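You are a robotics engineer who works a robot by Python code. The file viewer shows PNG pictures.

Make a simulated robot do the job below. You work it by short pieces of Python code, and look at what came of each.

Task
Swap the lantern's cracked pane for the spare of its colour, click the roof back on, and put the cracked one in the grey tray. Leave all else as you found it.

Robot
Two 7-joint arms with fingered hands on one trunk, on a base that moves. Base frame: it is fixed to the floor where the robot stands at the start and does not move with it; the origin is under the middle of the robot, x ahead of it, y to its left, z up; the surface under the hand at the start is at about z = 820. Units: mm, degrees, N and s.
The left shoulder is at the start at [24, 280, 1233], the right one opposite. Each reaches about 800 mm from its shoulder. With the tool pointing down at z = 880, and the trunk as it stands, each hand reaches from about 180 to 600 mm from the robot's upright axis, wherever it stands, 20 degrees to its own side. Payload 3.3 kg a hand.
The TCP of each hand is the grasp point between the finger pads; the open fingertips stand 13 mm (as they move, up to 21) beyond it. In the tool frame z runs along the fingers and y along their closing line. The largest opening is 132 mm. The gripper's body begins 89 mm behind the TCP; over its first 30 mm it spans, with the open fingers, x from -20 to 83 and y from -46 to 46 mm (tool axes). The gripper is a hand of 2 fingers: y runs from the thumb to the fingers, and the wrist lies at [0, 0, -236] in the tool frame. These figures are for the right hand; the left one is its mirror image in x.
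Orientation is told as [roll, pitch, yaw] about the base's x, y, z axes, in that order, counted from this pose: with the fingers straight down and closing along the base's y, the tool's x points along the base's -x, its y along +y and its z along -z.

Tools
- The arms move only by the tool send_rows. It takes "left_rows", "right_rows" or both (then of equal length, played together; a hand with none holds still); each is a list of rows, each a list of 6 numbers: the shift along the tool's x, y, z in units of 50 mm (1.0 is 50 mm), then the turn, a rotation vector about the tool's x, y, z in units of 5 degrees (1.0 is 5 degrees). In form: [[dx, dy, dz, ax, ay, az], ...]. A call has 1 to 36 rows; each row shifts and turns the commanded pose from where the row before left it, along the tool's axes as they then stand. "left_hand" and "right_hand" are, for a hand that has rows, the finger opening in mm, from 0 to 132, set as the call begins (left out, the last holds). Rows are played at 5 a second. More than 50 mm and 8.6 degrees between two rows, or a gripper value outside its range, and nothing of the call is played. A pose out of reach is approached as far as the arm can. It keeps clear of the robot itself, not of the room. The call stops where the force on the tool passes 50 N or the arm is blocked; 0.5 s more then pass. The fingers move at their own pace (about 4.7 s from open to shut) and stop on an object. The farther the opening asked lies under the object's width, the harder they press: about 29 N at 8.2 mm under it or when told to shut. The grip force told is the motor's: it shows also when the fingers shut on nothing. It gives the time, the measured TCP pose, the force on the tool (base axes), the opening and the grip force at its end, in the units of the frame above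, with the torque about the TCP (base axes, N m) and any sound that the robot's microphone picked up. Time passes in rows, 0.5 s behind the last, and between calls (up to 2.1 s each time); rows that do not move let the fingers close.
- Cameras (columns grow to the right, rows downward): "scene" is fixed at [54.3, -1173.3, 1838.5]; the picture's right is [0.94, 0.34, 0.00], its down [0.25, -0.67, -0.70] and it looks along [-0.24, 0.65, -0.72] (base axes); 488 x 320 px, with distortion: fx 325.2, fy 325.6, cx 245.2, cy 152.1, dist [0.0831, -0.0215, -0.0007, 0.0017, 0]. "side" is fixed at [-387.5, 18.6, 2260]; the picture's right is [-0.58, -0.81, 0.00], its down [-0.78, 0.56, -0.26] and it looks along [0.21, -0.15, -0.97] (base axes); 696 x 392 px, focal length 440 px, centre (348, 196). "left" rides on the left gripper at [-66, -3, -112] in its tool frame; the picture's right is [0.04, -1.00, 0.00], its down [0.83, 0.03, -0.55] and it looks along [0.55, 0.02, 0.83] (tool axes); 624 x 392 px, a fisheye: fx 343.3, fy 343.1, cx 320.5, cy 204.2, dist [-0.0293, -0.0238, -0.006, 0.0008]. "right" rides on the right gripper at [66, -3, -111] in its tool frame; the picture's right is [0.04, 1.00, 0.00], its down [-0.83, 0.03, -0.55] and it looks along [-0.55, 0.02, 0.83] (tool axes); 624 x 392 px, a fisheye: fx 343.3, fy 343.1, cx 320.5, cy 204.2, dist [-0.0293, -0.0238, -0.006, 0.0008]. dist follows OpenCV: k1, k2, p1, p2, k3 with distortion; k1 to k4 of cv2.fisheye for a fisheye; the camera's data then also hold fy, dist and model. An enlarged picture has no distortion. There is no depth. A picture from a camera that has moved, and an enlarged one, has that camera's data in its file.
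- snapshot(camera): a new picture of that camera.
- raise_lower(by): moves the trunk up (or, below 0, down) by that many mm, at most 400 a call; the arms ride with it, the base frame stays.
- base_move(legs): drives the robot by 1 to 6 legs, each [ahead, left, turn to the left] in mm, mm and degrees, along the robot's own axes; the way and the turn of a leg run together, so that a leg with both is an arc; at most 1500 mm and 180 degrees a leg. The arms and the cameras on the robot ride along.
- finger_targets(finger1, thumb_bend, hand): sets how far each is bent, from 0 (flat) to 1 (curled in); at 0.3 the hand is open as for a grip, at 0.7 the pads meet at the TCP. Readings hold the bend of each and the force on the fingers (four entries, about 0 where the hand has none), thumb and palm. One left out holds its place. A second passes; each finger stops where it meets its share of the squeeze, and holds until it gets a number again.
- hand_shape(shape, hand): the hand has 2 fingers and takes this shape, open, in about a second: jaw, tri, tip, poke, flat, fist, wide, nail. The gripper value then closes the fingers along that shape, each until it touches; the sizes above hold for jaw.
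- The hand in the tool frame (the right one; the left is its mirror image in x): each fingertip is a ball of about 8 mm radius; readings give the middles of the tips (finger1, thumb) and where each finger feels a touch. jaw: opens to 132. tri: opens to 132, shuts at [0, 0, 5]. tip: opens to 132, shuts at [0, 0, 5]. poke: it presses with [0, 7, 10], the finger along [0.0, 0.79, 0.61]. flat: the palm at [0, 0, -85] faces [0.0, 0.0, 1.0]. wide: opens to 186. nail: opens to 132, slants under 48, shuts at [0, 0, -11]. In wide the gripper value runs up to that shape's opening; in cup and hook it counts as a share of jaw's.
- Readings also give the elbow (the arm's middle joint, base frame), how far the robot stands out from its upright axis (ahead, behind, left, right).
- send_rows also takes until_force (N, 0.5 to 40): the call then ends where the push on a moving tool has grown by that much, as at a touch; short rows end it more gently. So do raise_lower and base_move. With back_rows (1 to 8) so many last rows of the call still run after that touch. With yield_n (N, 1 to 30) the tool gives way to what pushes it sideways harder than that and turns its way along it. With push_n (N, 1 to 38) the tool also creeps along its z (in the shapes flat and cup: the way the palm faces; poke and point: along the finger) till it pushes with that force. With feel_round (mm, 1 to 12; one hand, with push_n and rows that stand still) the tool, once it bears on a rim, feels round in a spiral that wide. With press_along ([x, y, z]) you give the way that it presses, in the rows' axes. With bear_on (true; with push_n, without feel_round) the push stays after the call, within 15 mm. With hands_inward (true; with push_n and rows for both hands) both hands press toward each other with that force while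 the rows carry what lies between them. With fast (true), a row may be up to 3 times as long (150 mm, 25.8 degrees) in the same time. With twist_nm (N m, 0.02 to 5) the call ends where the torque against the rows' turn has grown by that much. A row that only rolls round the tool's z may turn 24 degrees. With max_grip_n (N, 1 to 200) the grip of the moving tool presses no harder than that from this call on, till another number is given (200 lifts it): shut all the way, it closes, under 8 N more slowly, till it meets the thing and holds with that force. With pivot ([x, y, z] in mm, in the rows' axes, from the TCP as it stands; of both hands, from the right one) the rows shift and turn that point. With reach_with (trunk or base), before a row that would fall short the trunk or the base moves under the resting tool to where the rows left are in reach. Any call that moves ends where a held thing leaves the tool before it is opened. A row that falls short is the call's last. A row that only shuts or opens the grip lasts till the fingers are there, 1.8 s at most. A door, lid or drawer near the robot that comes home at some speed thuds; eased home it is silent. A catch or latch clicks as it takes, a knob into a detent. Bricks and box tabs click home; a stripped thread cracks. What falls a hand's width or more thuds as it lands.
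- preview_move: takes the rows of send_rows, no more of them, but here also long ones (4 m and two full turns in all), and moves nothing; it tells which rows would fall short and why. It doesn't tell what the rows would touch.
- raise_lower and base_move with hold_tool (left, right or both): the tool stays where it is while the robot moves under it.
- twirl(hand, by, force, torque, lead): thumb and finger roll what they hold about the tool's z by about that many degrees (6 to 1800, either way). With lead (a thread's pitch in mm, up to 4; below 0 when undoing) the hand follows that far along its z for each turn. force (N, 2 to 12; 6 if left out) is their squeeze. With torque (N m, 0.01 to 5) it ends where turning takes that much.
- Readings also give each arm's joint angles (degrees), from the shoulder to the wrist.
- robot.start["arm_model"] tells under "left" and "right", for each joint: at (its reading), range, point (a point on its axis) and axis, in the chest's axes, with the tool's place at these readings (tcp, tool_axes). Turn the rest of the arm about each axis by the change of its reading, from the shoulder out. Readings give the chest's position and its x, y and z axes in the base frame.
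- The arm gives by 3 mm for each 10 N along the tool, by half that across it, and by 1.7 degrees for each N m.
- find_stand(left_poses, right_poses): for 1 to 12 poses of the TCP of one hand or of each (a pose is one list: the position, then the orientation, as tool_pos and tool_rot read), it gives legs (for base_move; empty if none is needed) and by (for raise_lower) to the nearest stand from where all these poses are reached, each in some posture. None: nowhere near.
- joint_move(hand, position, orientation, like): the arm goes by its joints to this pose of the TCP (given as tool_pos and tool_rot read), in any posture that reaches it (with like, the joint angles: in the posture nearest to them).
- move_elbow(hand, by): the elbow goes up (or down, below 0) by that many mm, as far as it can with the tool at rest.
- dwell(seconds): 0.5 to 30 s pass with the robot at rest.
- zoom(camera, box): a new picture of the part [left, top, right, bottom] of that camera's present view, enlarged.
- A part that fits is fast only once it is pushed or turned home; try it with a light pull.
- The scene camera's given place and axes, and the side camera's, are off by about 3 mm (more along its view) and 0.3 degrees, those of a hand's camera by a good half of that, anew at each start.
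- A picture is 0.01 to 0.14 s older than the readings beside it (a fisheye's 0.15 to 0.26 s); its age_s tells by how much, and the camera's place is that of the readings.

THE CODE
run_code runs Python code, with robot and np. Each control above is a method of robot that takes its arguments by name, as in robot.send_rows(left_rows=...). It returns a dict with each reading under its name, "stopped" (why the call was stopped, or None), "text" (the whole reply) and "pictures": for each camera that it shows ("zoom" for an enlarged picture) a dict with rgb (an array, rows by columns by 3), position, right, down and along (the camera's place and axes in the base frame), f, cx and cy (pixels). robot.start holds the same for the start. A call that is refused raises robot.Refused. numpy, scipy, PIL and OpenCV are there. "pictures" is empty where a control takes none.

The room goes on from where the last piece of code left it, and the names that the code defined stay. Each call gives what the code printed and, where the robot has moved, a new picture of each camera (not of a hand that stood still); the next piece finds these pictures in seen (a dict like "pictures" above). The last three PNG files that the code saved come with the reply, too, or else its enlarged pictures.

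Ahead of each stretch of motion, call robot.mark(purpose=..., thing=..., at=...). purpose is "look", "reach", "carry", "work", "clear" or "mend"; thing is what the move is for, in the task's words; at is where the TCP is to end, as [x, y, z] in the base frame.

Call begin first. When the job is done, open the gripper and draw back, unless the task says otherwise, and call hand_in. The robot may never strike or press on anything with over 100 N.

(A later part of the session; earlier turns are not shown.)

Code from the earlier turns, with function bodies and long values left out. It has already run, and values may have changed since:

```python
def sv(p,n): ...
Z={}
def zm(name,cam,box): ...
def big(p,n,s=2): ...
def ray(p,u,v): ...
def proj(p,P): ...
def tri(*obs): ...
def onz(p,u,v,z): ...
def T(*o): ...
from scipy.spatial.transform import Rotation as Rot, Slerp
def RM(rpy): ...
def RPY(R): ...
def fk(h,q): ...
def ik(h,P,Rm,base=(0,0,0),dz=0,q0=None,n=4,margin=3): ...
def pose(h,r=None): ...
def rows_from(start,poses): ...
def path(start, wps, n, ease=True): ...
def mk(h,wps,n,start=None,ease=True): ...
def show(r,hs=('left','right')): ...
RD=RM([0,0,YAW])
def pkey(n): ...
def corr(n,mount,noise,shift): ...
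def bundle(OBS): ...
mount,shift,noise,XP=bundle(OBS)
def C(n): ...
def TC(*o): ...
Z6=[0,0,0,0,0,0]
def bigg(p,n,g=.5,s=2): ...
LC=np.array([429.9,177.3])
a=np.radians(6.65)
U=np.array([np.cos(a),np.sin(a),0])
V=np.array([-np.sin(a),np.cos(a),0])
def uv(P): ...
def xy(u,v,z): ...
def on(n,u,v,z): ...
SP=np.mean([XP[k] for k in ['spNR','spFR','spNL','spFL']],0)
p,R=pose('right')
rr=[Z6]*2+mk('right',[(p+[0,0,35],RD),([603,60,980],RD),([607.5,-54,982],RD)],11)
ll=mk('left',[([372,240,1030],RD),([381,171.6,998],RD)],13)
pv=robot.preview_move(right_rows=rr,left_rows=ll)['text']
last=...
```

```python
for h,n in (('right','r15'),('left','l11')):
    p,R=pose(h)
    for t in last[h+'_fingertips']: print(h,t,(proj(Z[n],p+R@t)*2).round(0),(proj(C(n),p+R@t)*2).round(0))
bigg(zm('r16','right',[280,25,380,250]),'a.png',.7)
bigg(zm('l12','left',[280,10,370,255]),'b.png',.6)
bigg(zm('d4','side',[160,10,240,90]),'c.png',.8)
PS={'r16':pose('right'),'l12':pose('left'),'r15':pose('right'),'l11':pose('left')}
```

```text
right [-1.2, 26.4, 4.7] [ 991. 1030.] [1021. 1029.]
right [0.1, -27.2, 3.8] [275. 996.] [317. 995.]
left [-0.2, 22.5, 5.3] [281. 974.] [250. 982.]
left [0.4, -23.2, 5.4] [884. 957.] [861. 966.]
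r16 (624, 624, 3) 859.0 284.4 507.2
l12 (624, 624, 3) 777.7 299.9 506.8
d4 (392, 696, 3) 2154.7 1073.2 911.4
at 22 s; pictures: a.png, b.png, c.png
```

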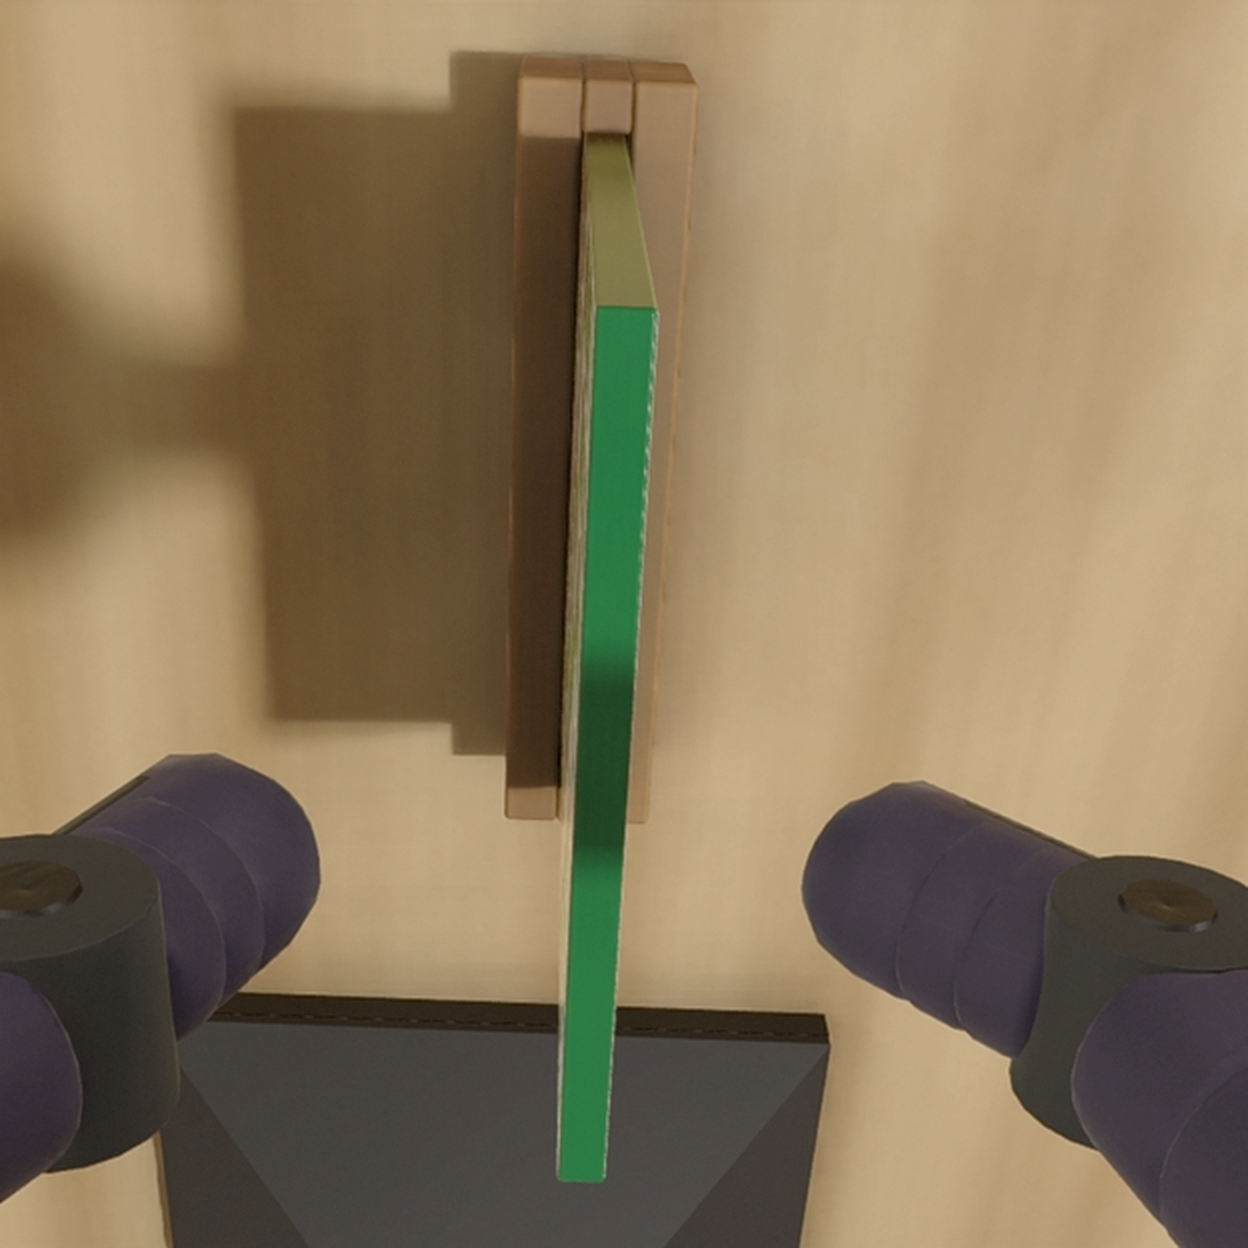

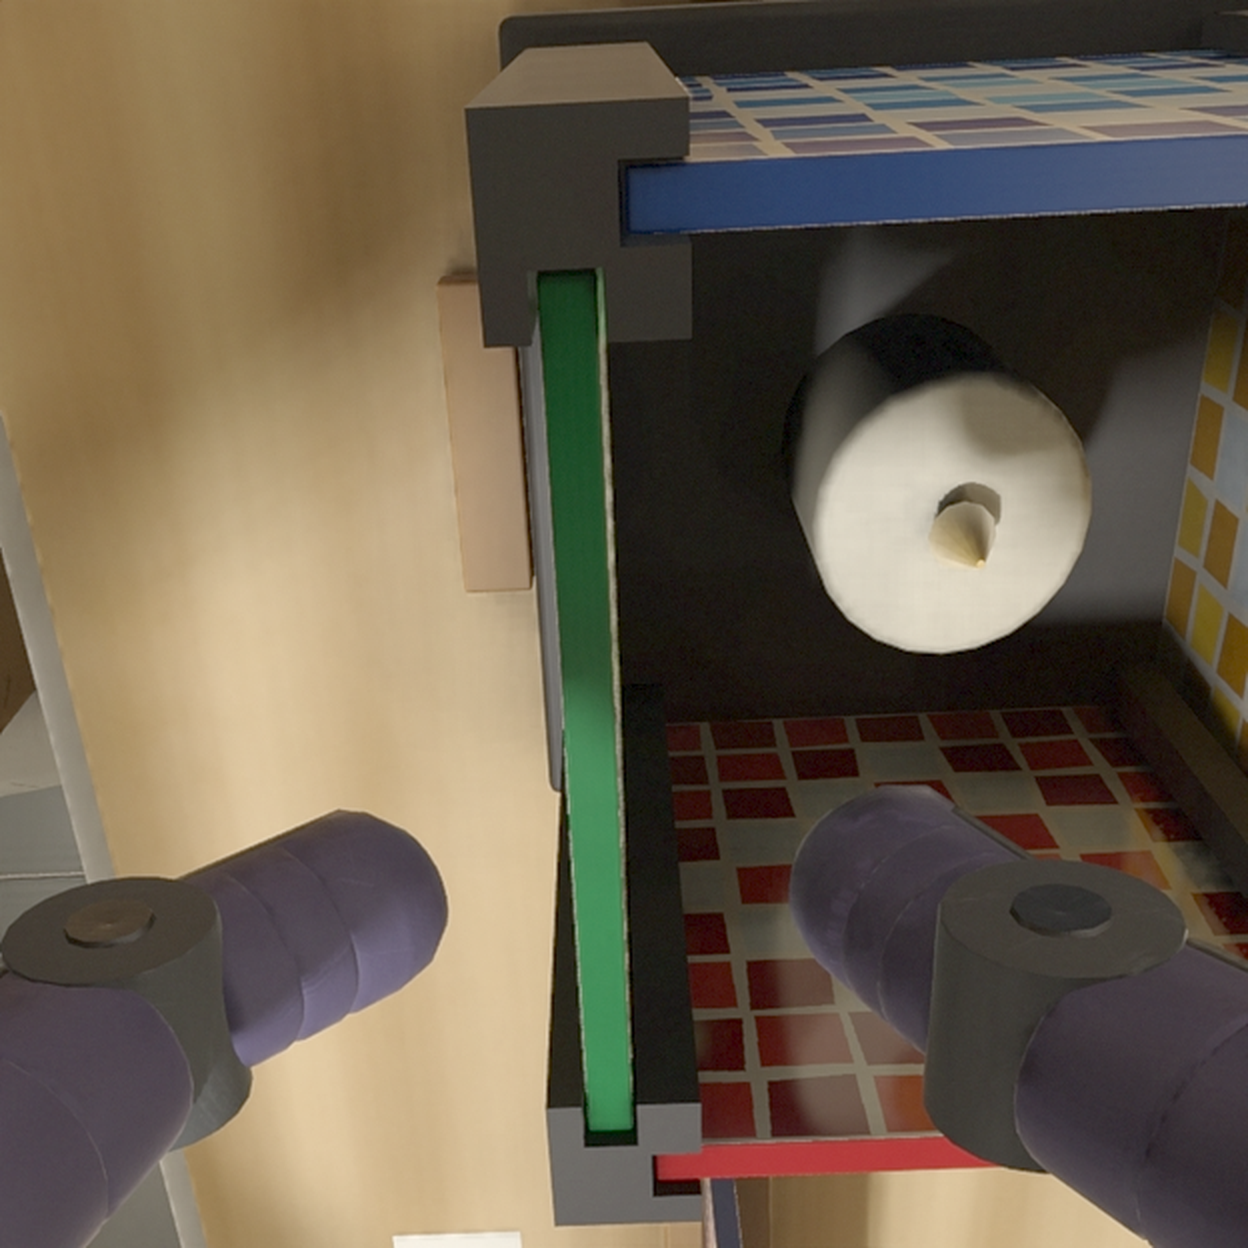

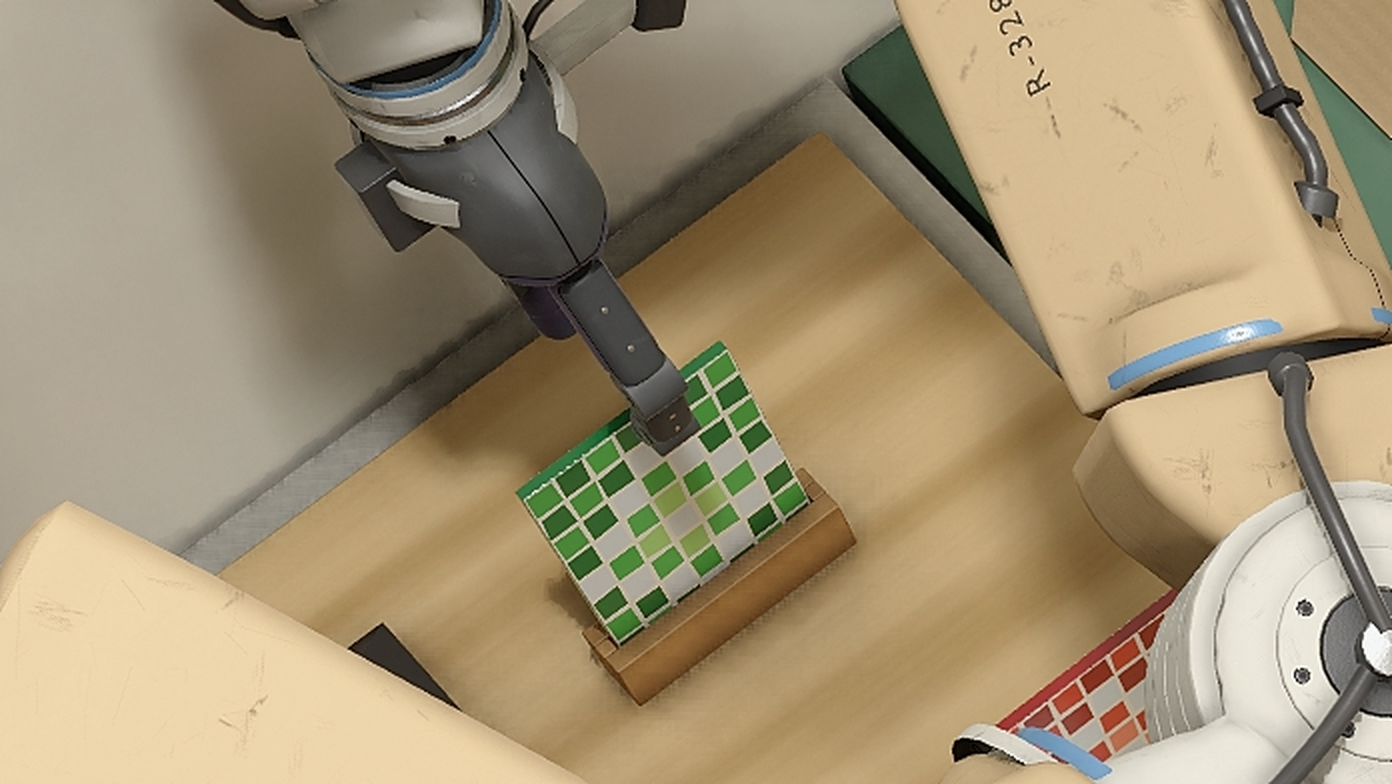

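```python
HC={'r':np.array([1.1,2.4,0]),'l':np.array([0,-.7,0])}
def toolcam(n):
    p=dict(Z[n]);ref='r16' if n[0]=='r' else 'l12';P,R=PS[ref];q=Z[ref]
    A=R.T@np.array([q['right'],q['down'],q['along']],float).T
    p['position']=R.T@(q['position']-P)+A@HC[n[0]];p['right'],p['down'],p['along']=A.T
    return p
def ont(n,u,v,z): 
    o,d=ray(toolcam(n),u/2,v/2);return (o+d*(z-o[2])/d[2]).round(2)
print(toolcam('r16')['position'],toolcam('l12')['position'])
for z in (28,30,32):
    print('R',z,[ont('r16',u,v,z)[:2] for u,v in [(596,306),(657,308),(558,1181),(607,1182)]])
for z in (28,30,32):
    print('L',z,[ont('l12',u,v,z)[:2] for u,v in [(538,274),(597,272),(587,1131),(635,1130)]])
for z in (26,28,30):
    print('L post',z,[ont('l12',u,v,z)[:2] for u,v in [(467,109),(555,1225)]],'groove',[ont('l12',u,v,z)[:2] for u,v in [(527,271),(604,268),(584,1146),(638,1145)]])
print('side',TC(('d4',724,350),('r16',657,308)),TC(('d4',523,502),('r16',607,1182)))
```

```text
[  65.11377832   -2.70139584 -111.85776655] [ -64.67499368   -1.52929477 -111.12337848]
R 28 [array([37.44,  0.53]), array([37.48,  5.21]), array([-48.83,   0.79]), array([-48.76,   5.92])]
R 30 [array([37.04,  0.57]), array([37.09,  5.33]), array([-50.46,   0.84]), array([-50.38,   6.04])]
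R 32 [array([36.65,  0.62]), array([36.69,  5.44]), array([-52.09,   0.89]), array([-52.01,   6.17])]
L 28 [array([-45.22,   4.22]), array([-45.16,  -0.59]), array([43.08,  4.41]), array([43.18, -1.  ])]
L 30 [array([-44.94,   4.3 ]), array([-44.88,  -0.58]), array([44.63,  4.5 ]), array([44.73, -1.  ])]
L 32 [array([-44.66,   4.39]), array([-44.6 ,  -0.57]), array([46.18,  4.58]), array([46.28, -0.99])]
L post 26 [array([-57.2 ,   8.81]), array([55.14,  8.69])] groove [array([-45.76,   5.01]), array([-45.71,  -1.18]), array([43.64,  4.76]), array([43.76, -1.28])]
L post 28 [array([-57.09,   8.96]), array([56.88,  8.84])] groove [array([-45.48,   5.1 ]), array([-45.43,  -1.18]), array([45.22,  4.86]), array([45.34, -1.28])]
L post 30 [array([-56.98,   9.11]), array([58.63,  8.99])] groove [array([-45.2,   5.2]), array([-45.16,  -1.17]), array([46.8 ,  4.95]), array([46.92, -1.28])]
side (array([610.3, -96.3, 955.3]), [0.2, 0.2]) (array([599.6, -10. , 954.8]), [0.0, 0.0])
at 22 s; pictures: none, as the robot has not moved
```

```python
def onu(n,u_,v_,u0):
    o,d=ray(C(n),u_/2,v_/2);t=(u0-(o-xy(0,0,0))@U)/(d@U);return uv(o+t*d)
print(onu('d4',724,350,147.5),onu('d4',523,502,147.5))
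print('screws distal',onu('d4',677,428,150-37),onu('d4',674,417,150-42),'tip',onu('d4',680,443,150-29))
print('screws prox',onu('d4',631,348,150-65),onu('d4',604,310,150-55))
print(uv(pose('right')[0]))
```

```text
[ 147.5 -292.4  955.5] [ 147.5 -205.7  954.1]
screws distal [ 113.  -257.5  984. ] [ 108.  -257.4  996.2] tip [ 121.  -257.5  966. ]
screws prox [  85.  -251.6 1066.4] [  95.  -252.2 1075. ]
[ 148.8 -252.5  983.1]
at 22 s; pictures: none, as the robot has not moved
```

```python
def rel(h,d,rv=(0,0,0)):
    p,R=pose(h);return p+R@np.array(d,float),R@Rot.from_rotvec(np.radians(rv)).as_matrix()
ll=mk('left',[rel('left',[-.4,2.1,20]),rel('left',[-.4,2.1,44])],5)
rr=mk('right',[rel('right',[-6.7,3.4,20]),rel('right',[-6.7,3.4,45])],5)
pv=robot.preview_move(right_rows=rr,left_rows=ll)['text'];print(pv)
if 'short' not in pv:
    robot.mark(purpose='reach',thing="cracked pane",at=list(rel('left',[-.4,2.1,44])[0].round(1)))
    last=robot.send_rows(right_rows=rr,left_rows=ll,right_hand=18,left_hand=18);show(last)
    bigg(zm('r17','right',[260,0,390,300]),'a.png',.7)
    bigg(zm('l13','left',[260,0,390,300]),'b.png',.6)
```

```text
every row is in reach
left fingertips at the last pose, as now bent (base frame): [[355.0, 169.0, 950.0], [400.0, 174.0, 951.0]]
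right fingertips at the last pose, as now bent (base frame): [[577.0, -53.0, 932.0], [631.0, -47.0, 933.0]]
t 23.5 stopped None
left tool_pos=[378.6, 171.7, 955.4] tool_rot=[0.0, 0.1, 96.7] contact_force=[0.1, -1.4, 0.1] wrist_torque=[0.04, 0.01, -0.03] gripper_width=17.8 finger_force=0.1 fingertips=[[0.4, 17.2, 6.3], [-0.2, -17.1, 5.2]] joint angles=[116.4, -14.5, -107.3, 102.6, -61.4, 18.6, 19.6]
right tool_pos=[603.8, -49.6, 936.8] tool_rot=[-0.1, -0.2, 96.5] contact_force=[-0.4, -1.2, 0.1] wrist_torque=[0.0, -0.02, -0.02] gripper_width=17.6 finger_force=0.0 fingertips=[[-0.2, 17.7, 5.6], [0.3, -18.9, 5.0]] joint angles=[113.1, 29.7, -125.9, 92.8, -64.4, 17.7, -20.3]
   left joints allow a turn about the tool's z of : [0.0, -160.0]
   right joints allow a turn about the tool's z of : [200.0, -160.0]
r17 (624, 624, 3) 626.6 301.8 440.7
l13 (624, 624, 3) 626.6 301.8 440.7
at 23 s; pictures: scene, right, left, side, a.png, b.png
```

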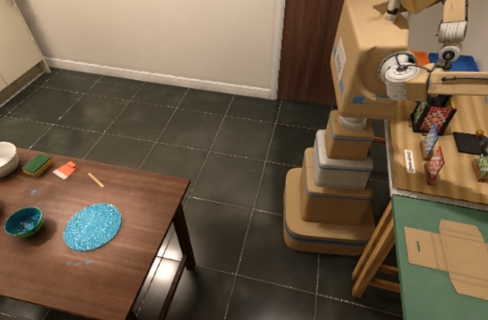

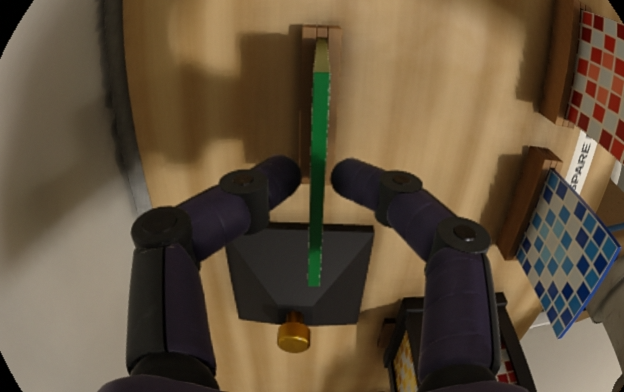

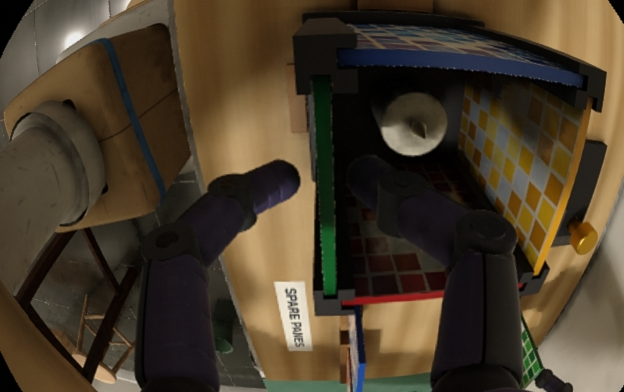

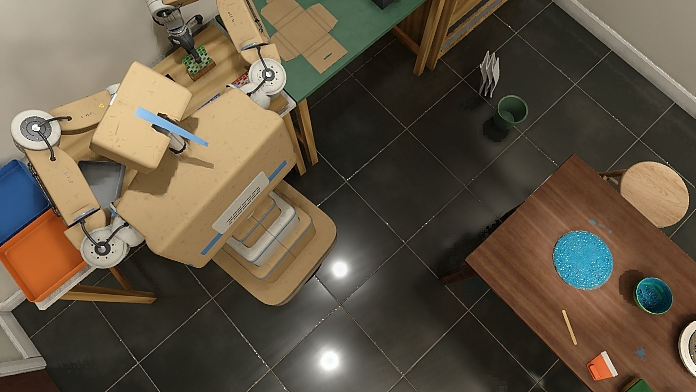

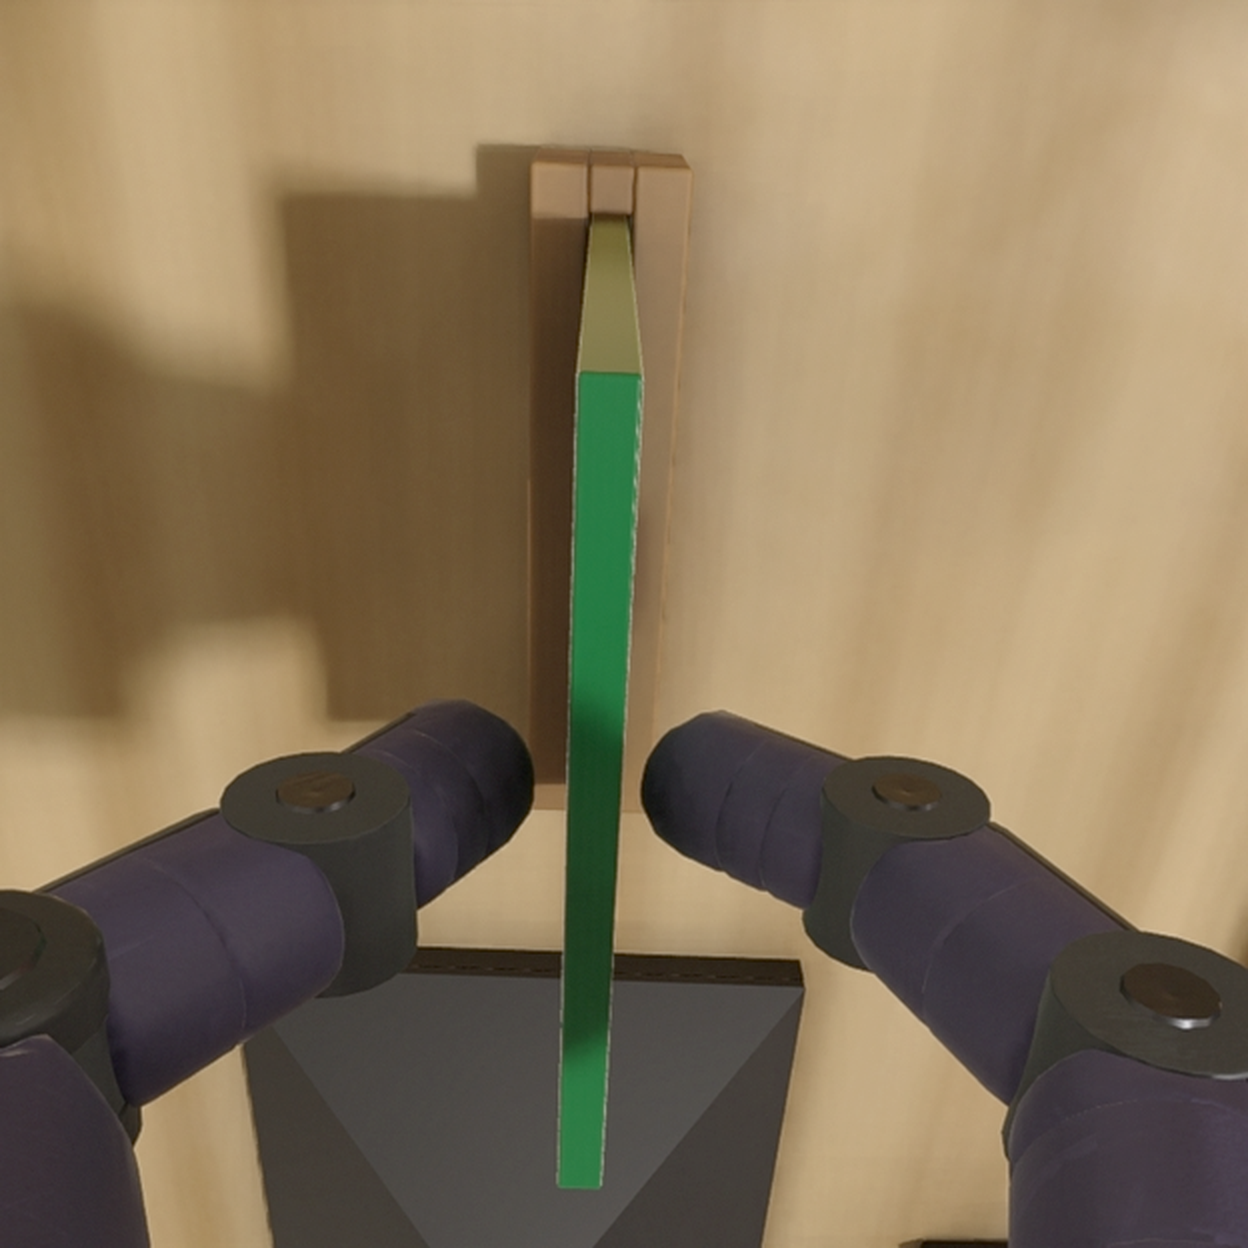

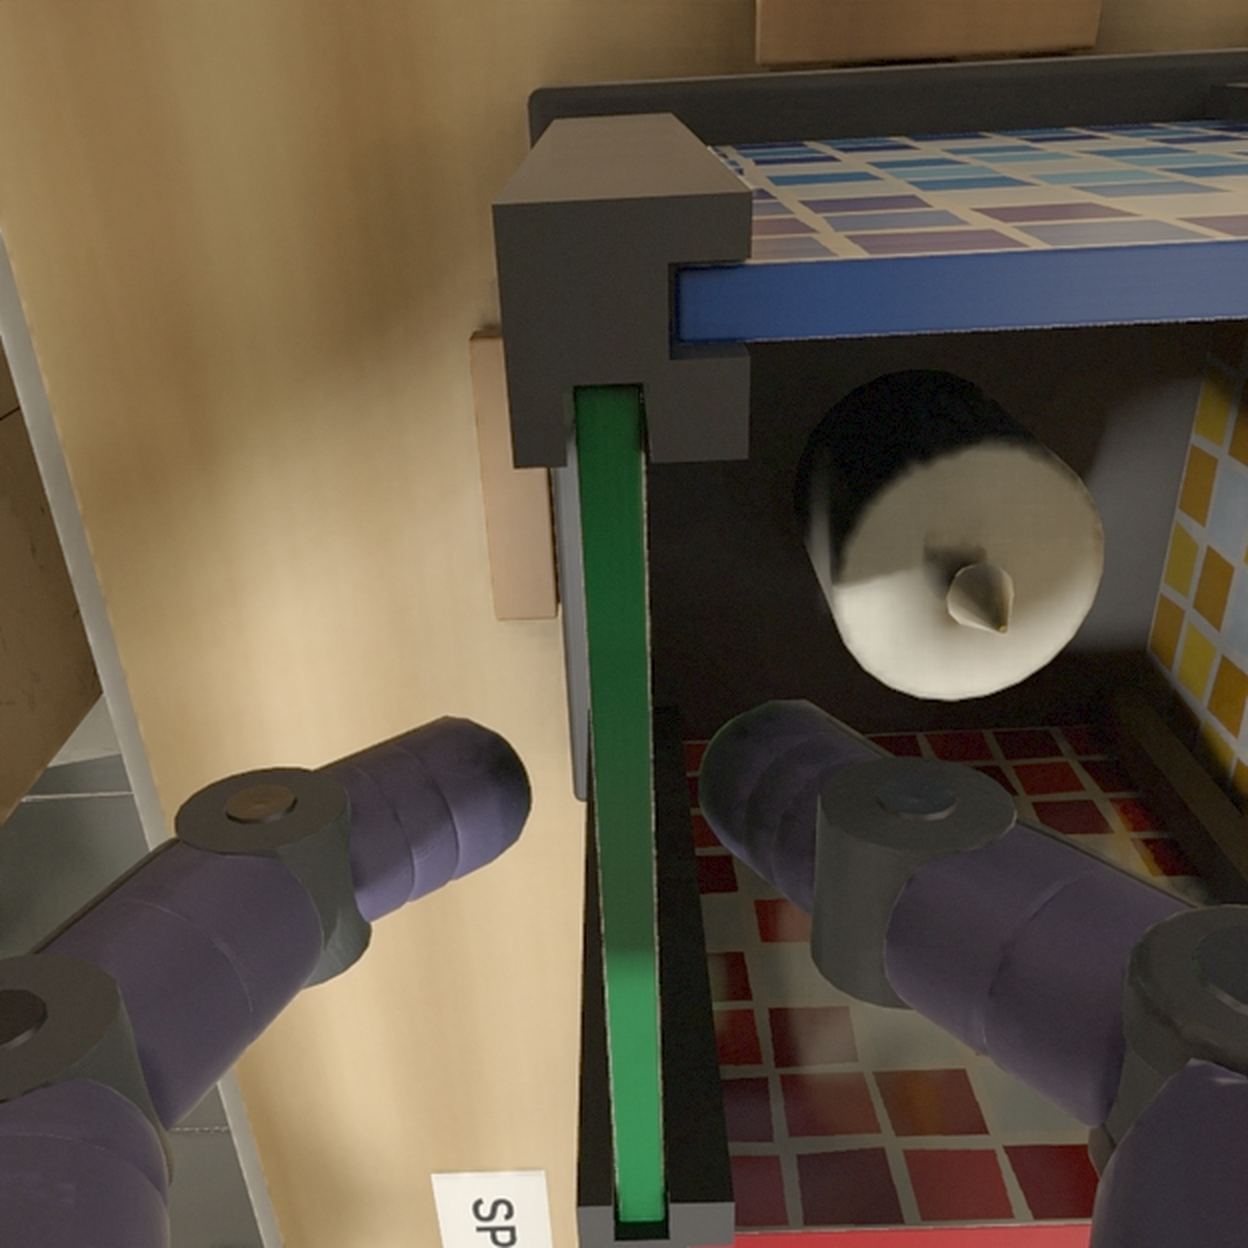

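```python
last=robot.send_rows(left_rows=[[0,-.8/50,0,0,0,0]]+[Z6]*4,right_rows=[[0,.5/50,0,0,0,0]]+[Z6]*4,right_hand=0,left_hand=0,max_grip_n=22);show(last)
print(last['left_finger forces'],last['right_finger forces'])
bigg(zm('r18','right',[260,0,390,300]),'a.png',.7)
bigg(zm('l14','left',[260,0,390,300]),'b.png',.6)
crack_grip=pose('left');spare_grip=pose('right')
p,R=pose('left')
print(robot.preview_move(left_rows=mk('left',[(p+[0,0,135],R)],10))['text'])
```

```text
t 25.0 stopped None
left tool_pos=[379.1, 172.2, 955.8] tool_rot=[-0.1, 0.1, 96.7] contact_force=[0.7, 1.0, 1.4] wrist_torque=[-0.01, -0.01, 0.0] gripper_width=1.4 finger_force=22.3 fingertips=[[0.5, 8.5, 4.2], [-0.1, -7.2, 3.8]] joint angles=[116.4, -14.6, -107.4, 102.3, -61.4, 18.6, 19.4]
right tool_pos=[604.1, -50.2, 937.3] tool_rot=[-0.1, -0.2, 96.5] contact_force=[-0.1, -0.4, 0.3] wrist_torque=[0.0, 0.0, 0.0] gripper_width=2.9 finger_force=21.5 fingertips=[[0.1, 8.2, 4.5], [0.4, -7.7, 4.3]] joint angles=[113.1, 29.9, -125.8, 93.1, -64.4, 17.5, -20.1]
   left_mean force : [1.24, 0.0, 0.49]
   left_touch : [[-0.4, 3.9, 4.5], [0.4, -2.3, 4.0]]
   right_mean force : [-0.28, 0.1, -0.29]
   right_touch : [[0.2, 2.6, 4.3], [-0.2, -3.1, 4.1]]
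   left joints allow a turn about the tool's z of : [0.0, -160.0]
   right joints allow a turn about the tool's z of : [200.0, -160.0]
[18.8, 0.0, 0.1, 0.0, 20.3, 0.0] [18.8, 0.0, 0.0, 0.1, 18.6, 0.0]
r18 (624, 624, 3) 626.6 301.8 440.7
l14 (624, 624, 3) 626.6 301.8 440.7
every row is in reach
left fingertips at the last pose, as now bent (base frame): [[370.0, 171.0, 1087.0], [385.0, 173.0, 1087.0]]
at 25 s; pictures: scene, right, left, side, a.png, b.png
```

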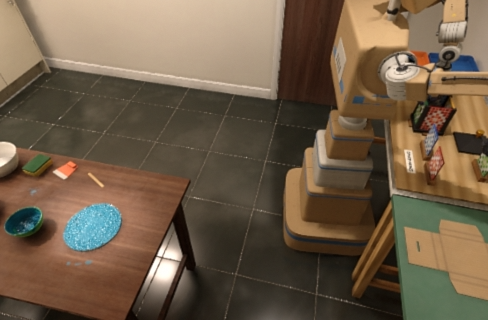

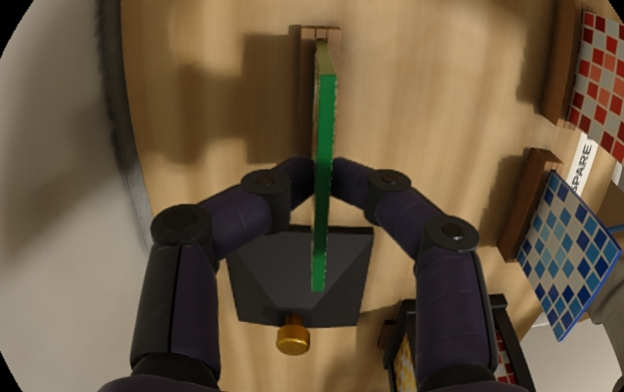

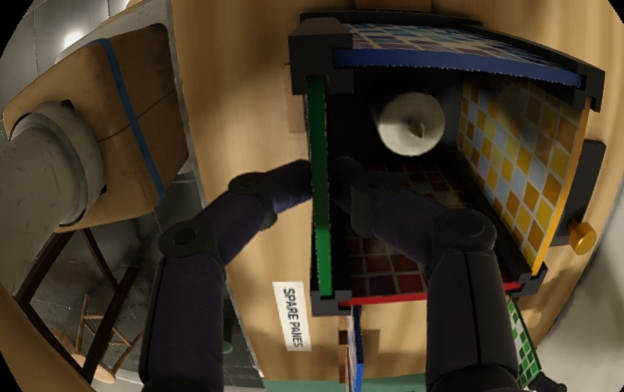

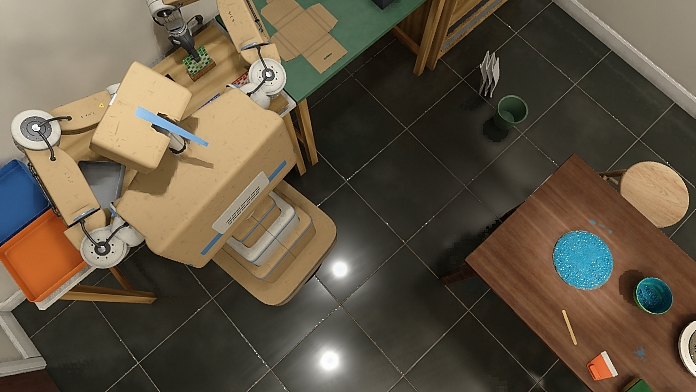

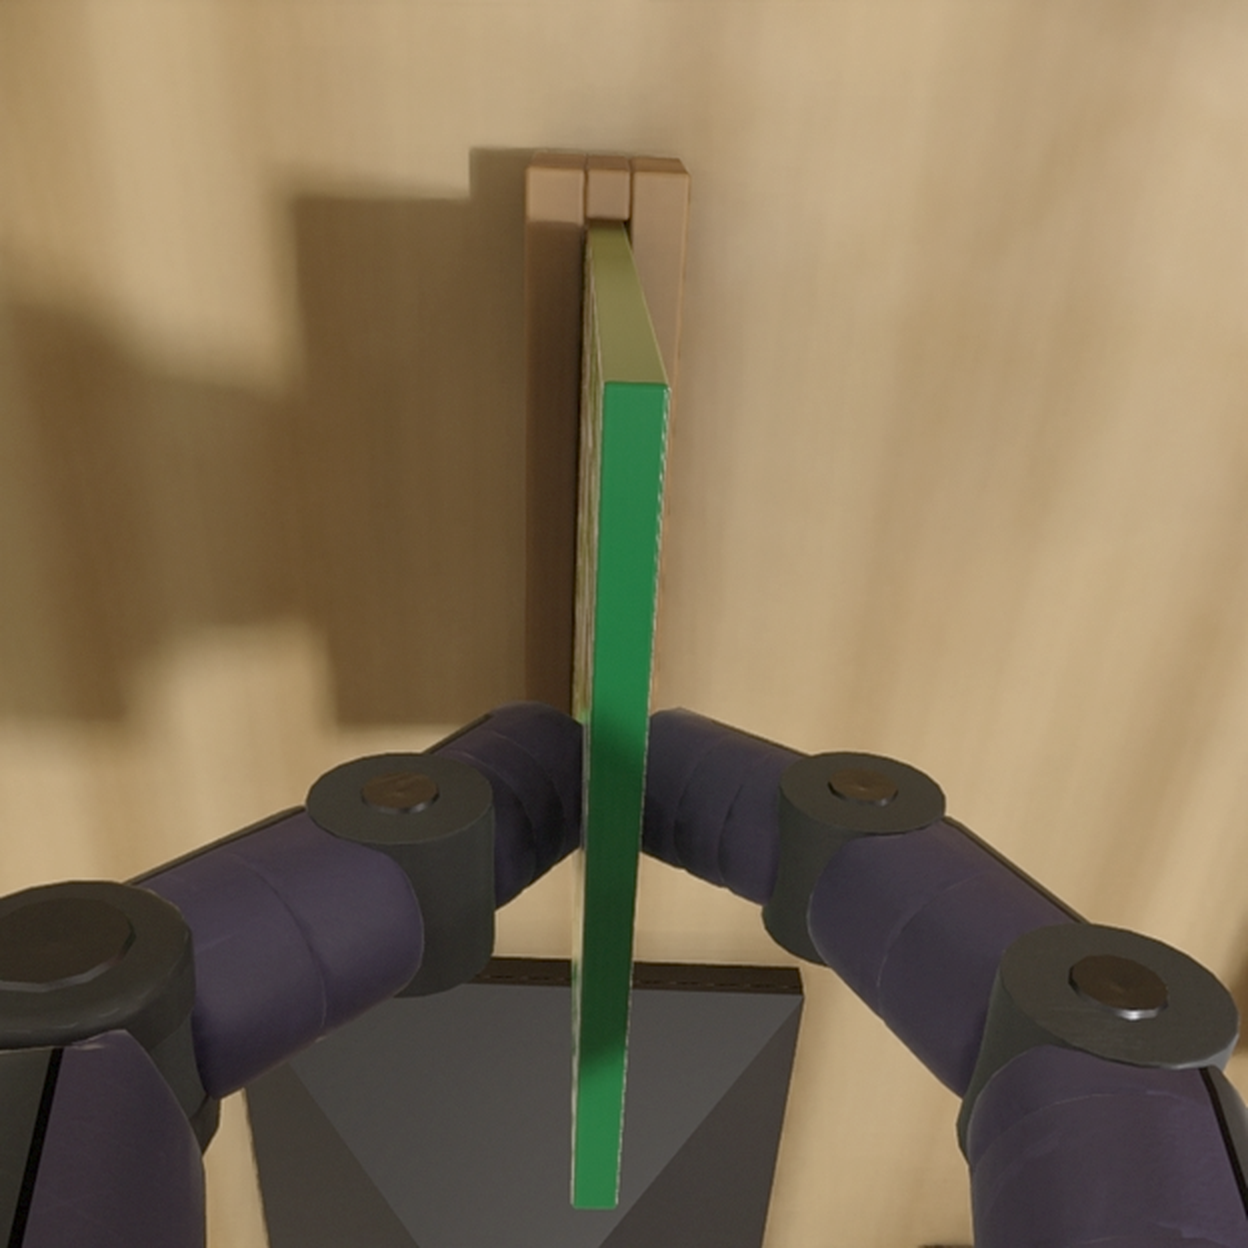

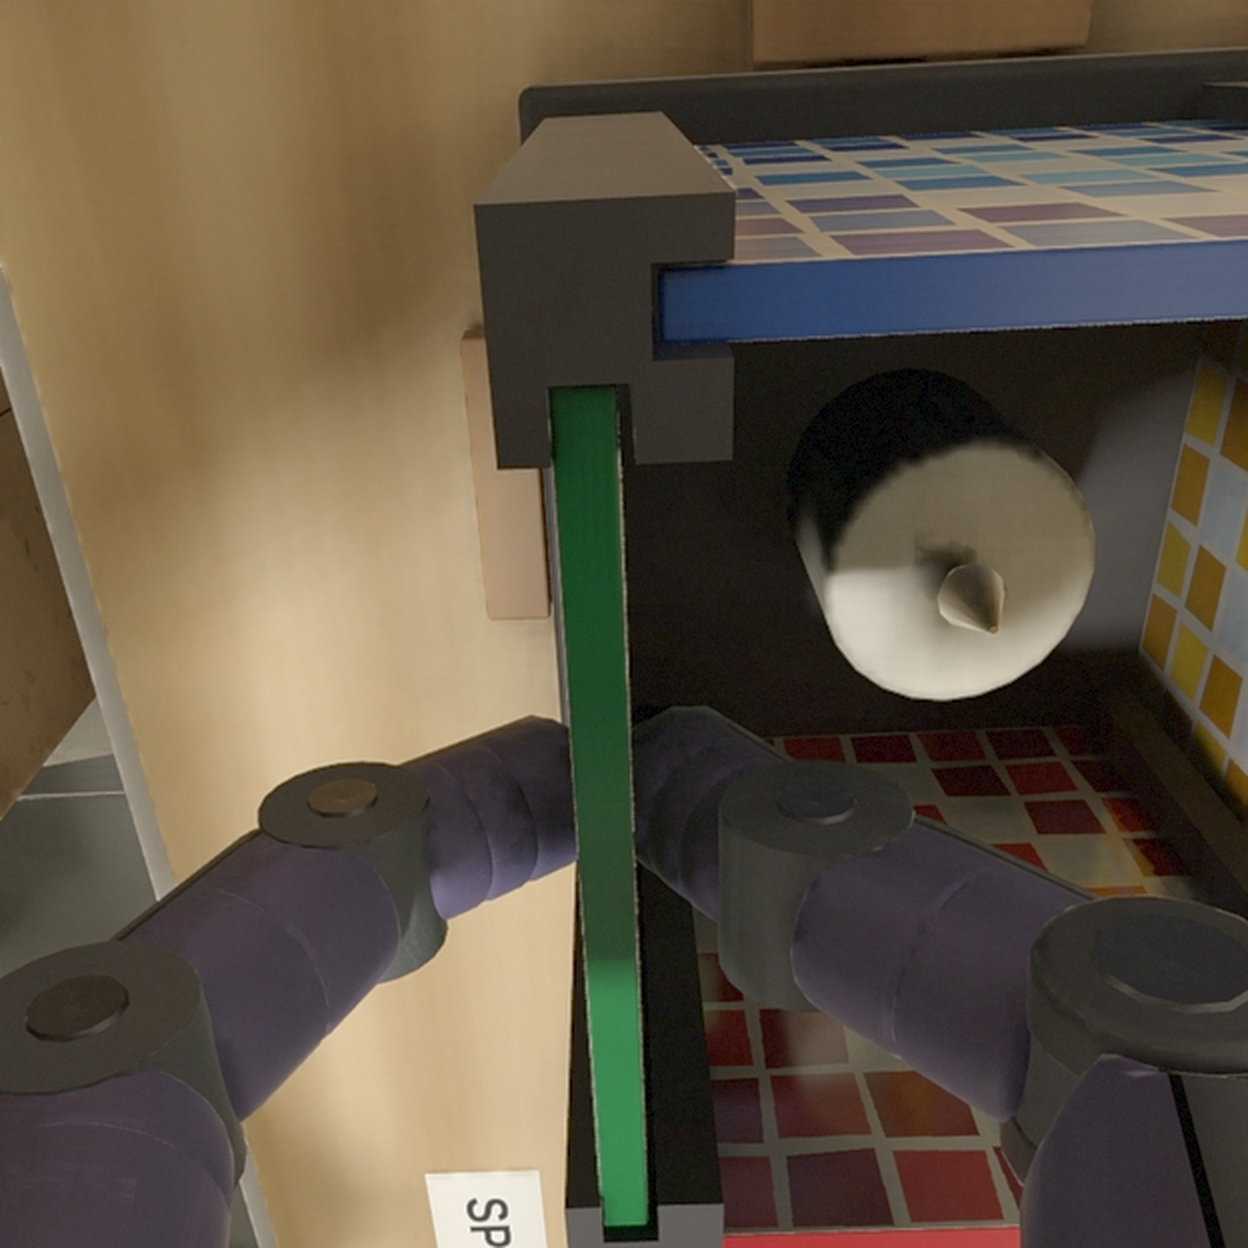

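```python
p,R=pose('left');q,Q=pose('right')
ll=mk('left',[(p-.6*U+[0,0,10],R),(p-.6*U+[0,0,132],R)],14,ease=False)
rr=mk('right',[(q+[0,0,45],Q),(q+[-15,12,115],Q)],14,ease=False)
pv=robot.preview_move(right_rows=rr,left_rows=ll)['text'];print(pv)
if 'short' not in pv:
    robot.mark(purpose='work',thing="cracked pane",at=list((p+[0,0,132]).round(1)))
    last=robot.send_rows(right_rows=rr,left_rows=ll,until_force=10);show(last)
    bigg(zm('r19','right',[260,0,390,300]),'a.png',.7)
    bigg(zm('l15','left',[260,0,390,300]),'b.png',.6)
```

```text
every row is in reach
left fingertips at the last pose, as now bent (base frame): [[369.0, 171.0, 1083.0], [384.0, 173.0, 1083.0]]
right fingertips at the last pose, as now bent (base frame): [[581.0, -39.0, 1048.0], [596.0, -37.0, 1048.0]]
t 30.7 stopped None
left tool_pos=[377.2, 169.9, 1087.2] tool_rot=[-0.1, 0.1, 96.7] contact_force=[0.3, 0.0, -1.0] wrist_torque=[0.06, 0.01, 0.0] gripper_width=1.4 finger_force=22.5 fingertips=[[0.5, 8.5, 4.2], [-0.1, -7.2, 3.8]] joint angles=[133.4, -9.8, -96.3, 98.2, -68.4, 38.7, 14.8]
right tool_pos=[589.3, -37.7, 1052.8] tool_rot=[-0.1, -0.2, 96.5] contact_force=[-0.8, -0.5, -1.6] wrist_torque=[-0.03, -0.01, -0.02] gripper_width=2.9 finger_force=22.1 fingertips=[[0.1, 8.2, 4.5], [0.4, -7.7, 4.3]] joint angles=[128.2, 27.9, -122.1, 94.6, -74.3, 31.0, -19.5]
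   left_touch : [[0.0, 3.0, 3.8], [-0.4, -2.4, 4.4]]
   right_touch : [[0.6, 2.9, 3.4], [-0.6, -2.7, 4.1]]
   left joints allow a turn about the tool's z of : [210.0, -160.0]
   right joints allow a turn about the tool's z of : [190.0, -160.0]
r19 (624, 624, 3) 626.6 301.8 440.7
l15 (624, 624, 3) 626.6 301.8 440.7
at 31 s; pictures: scene, right, left, side, a.png, b.png
```

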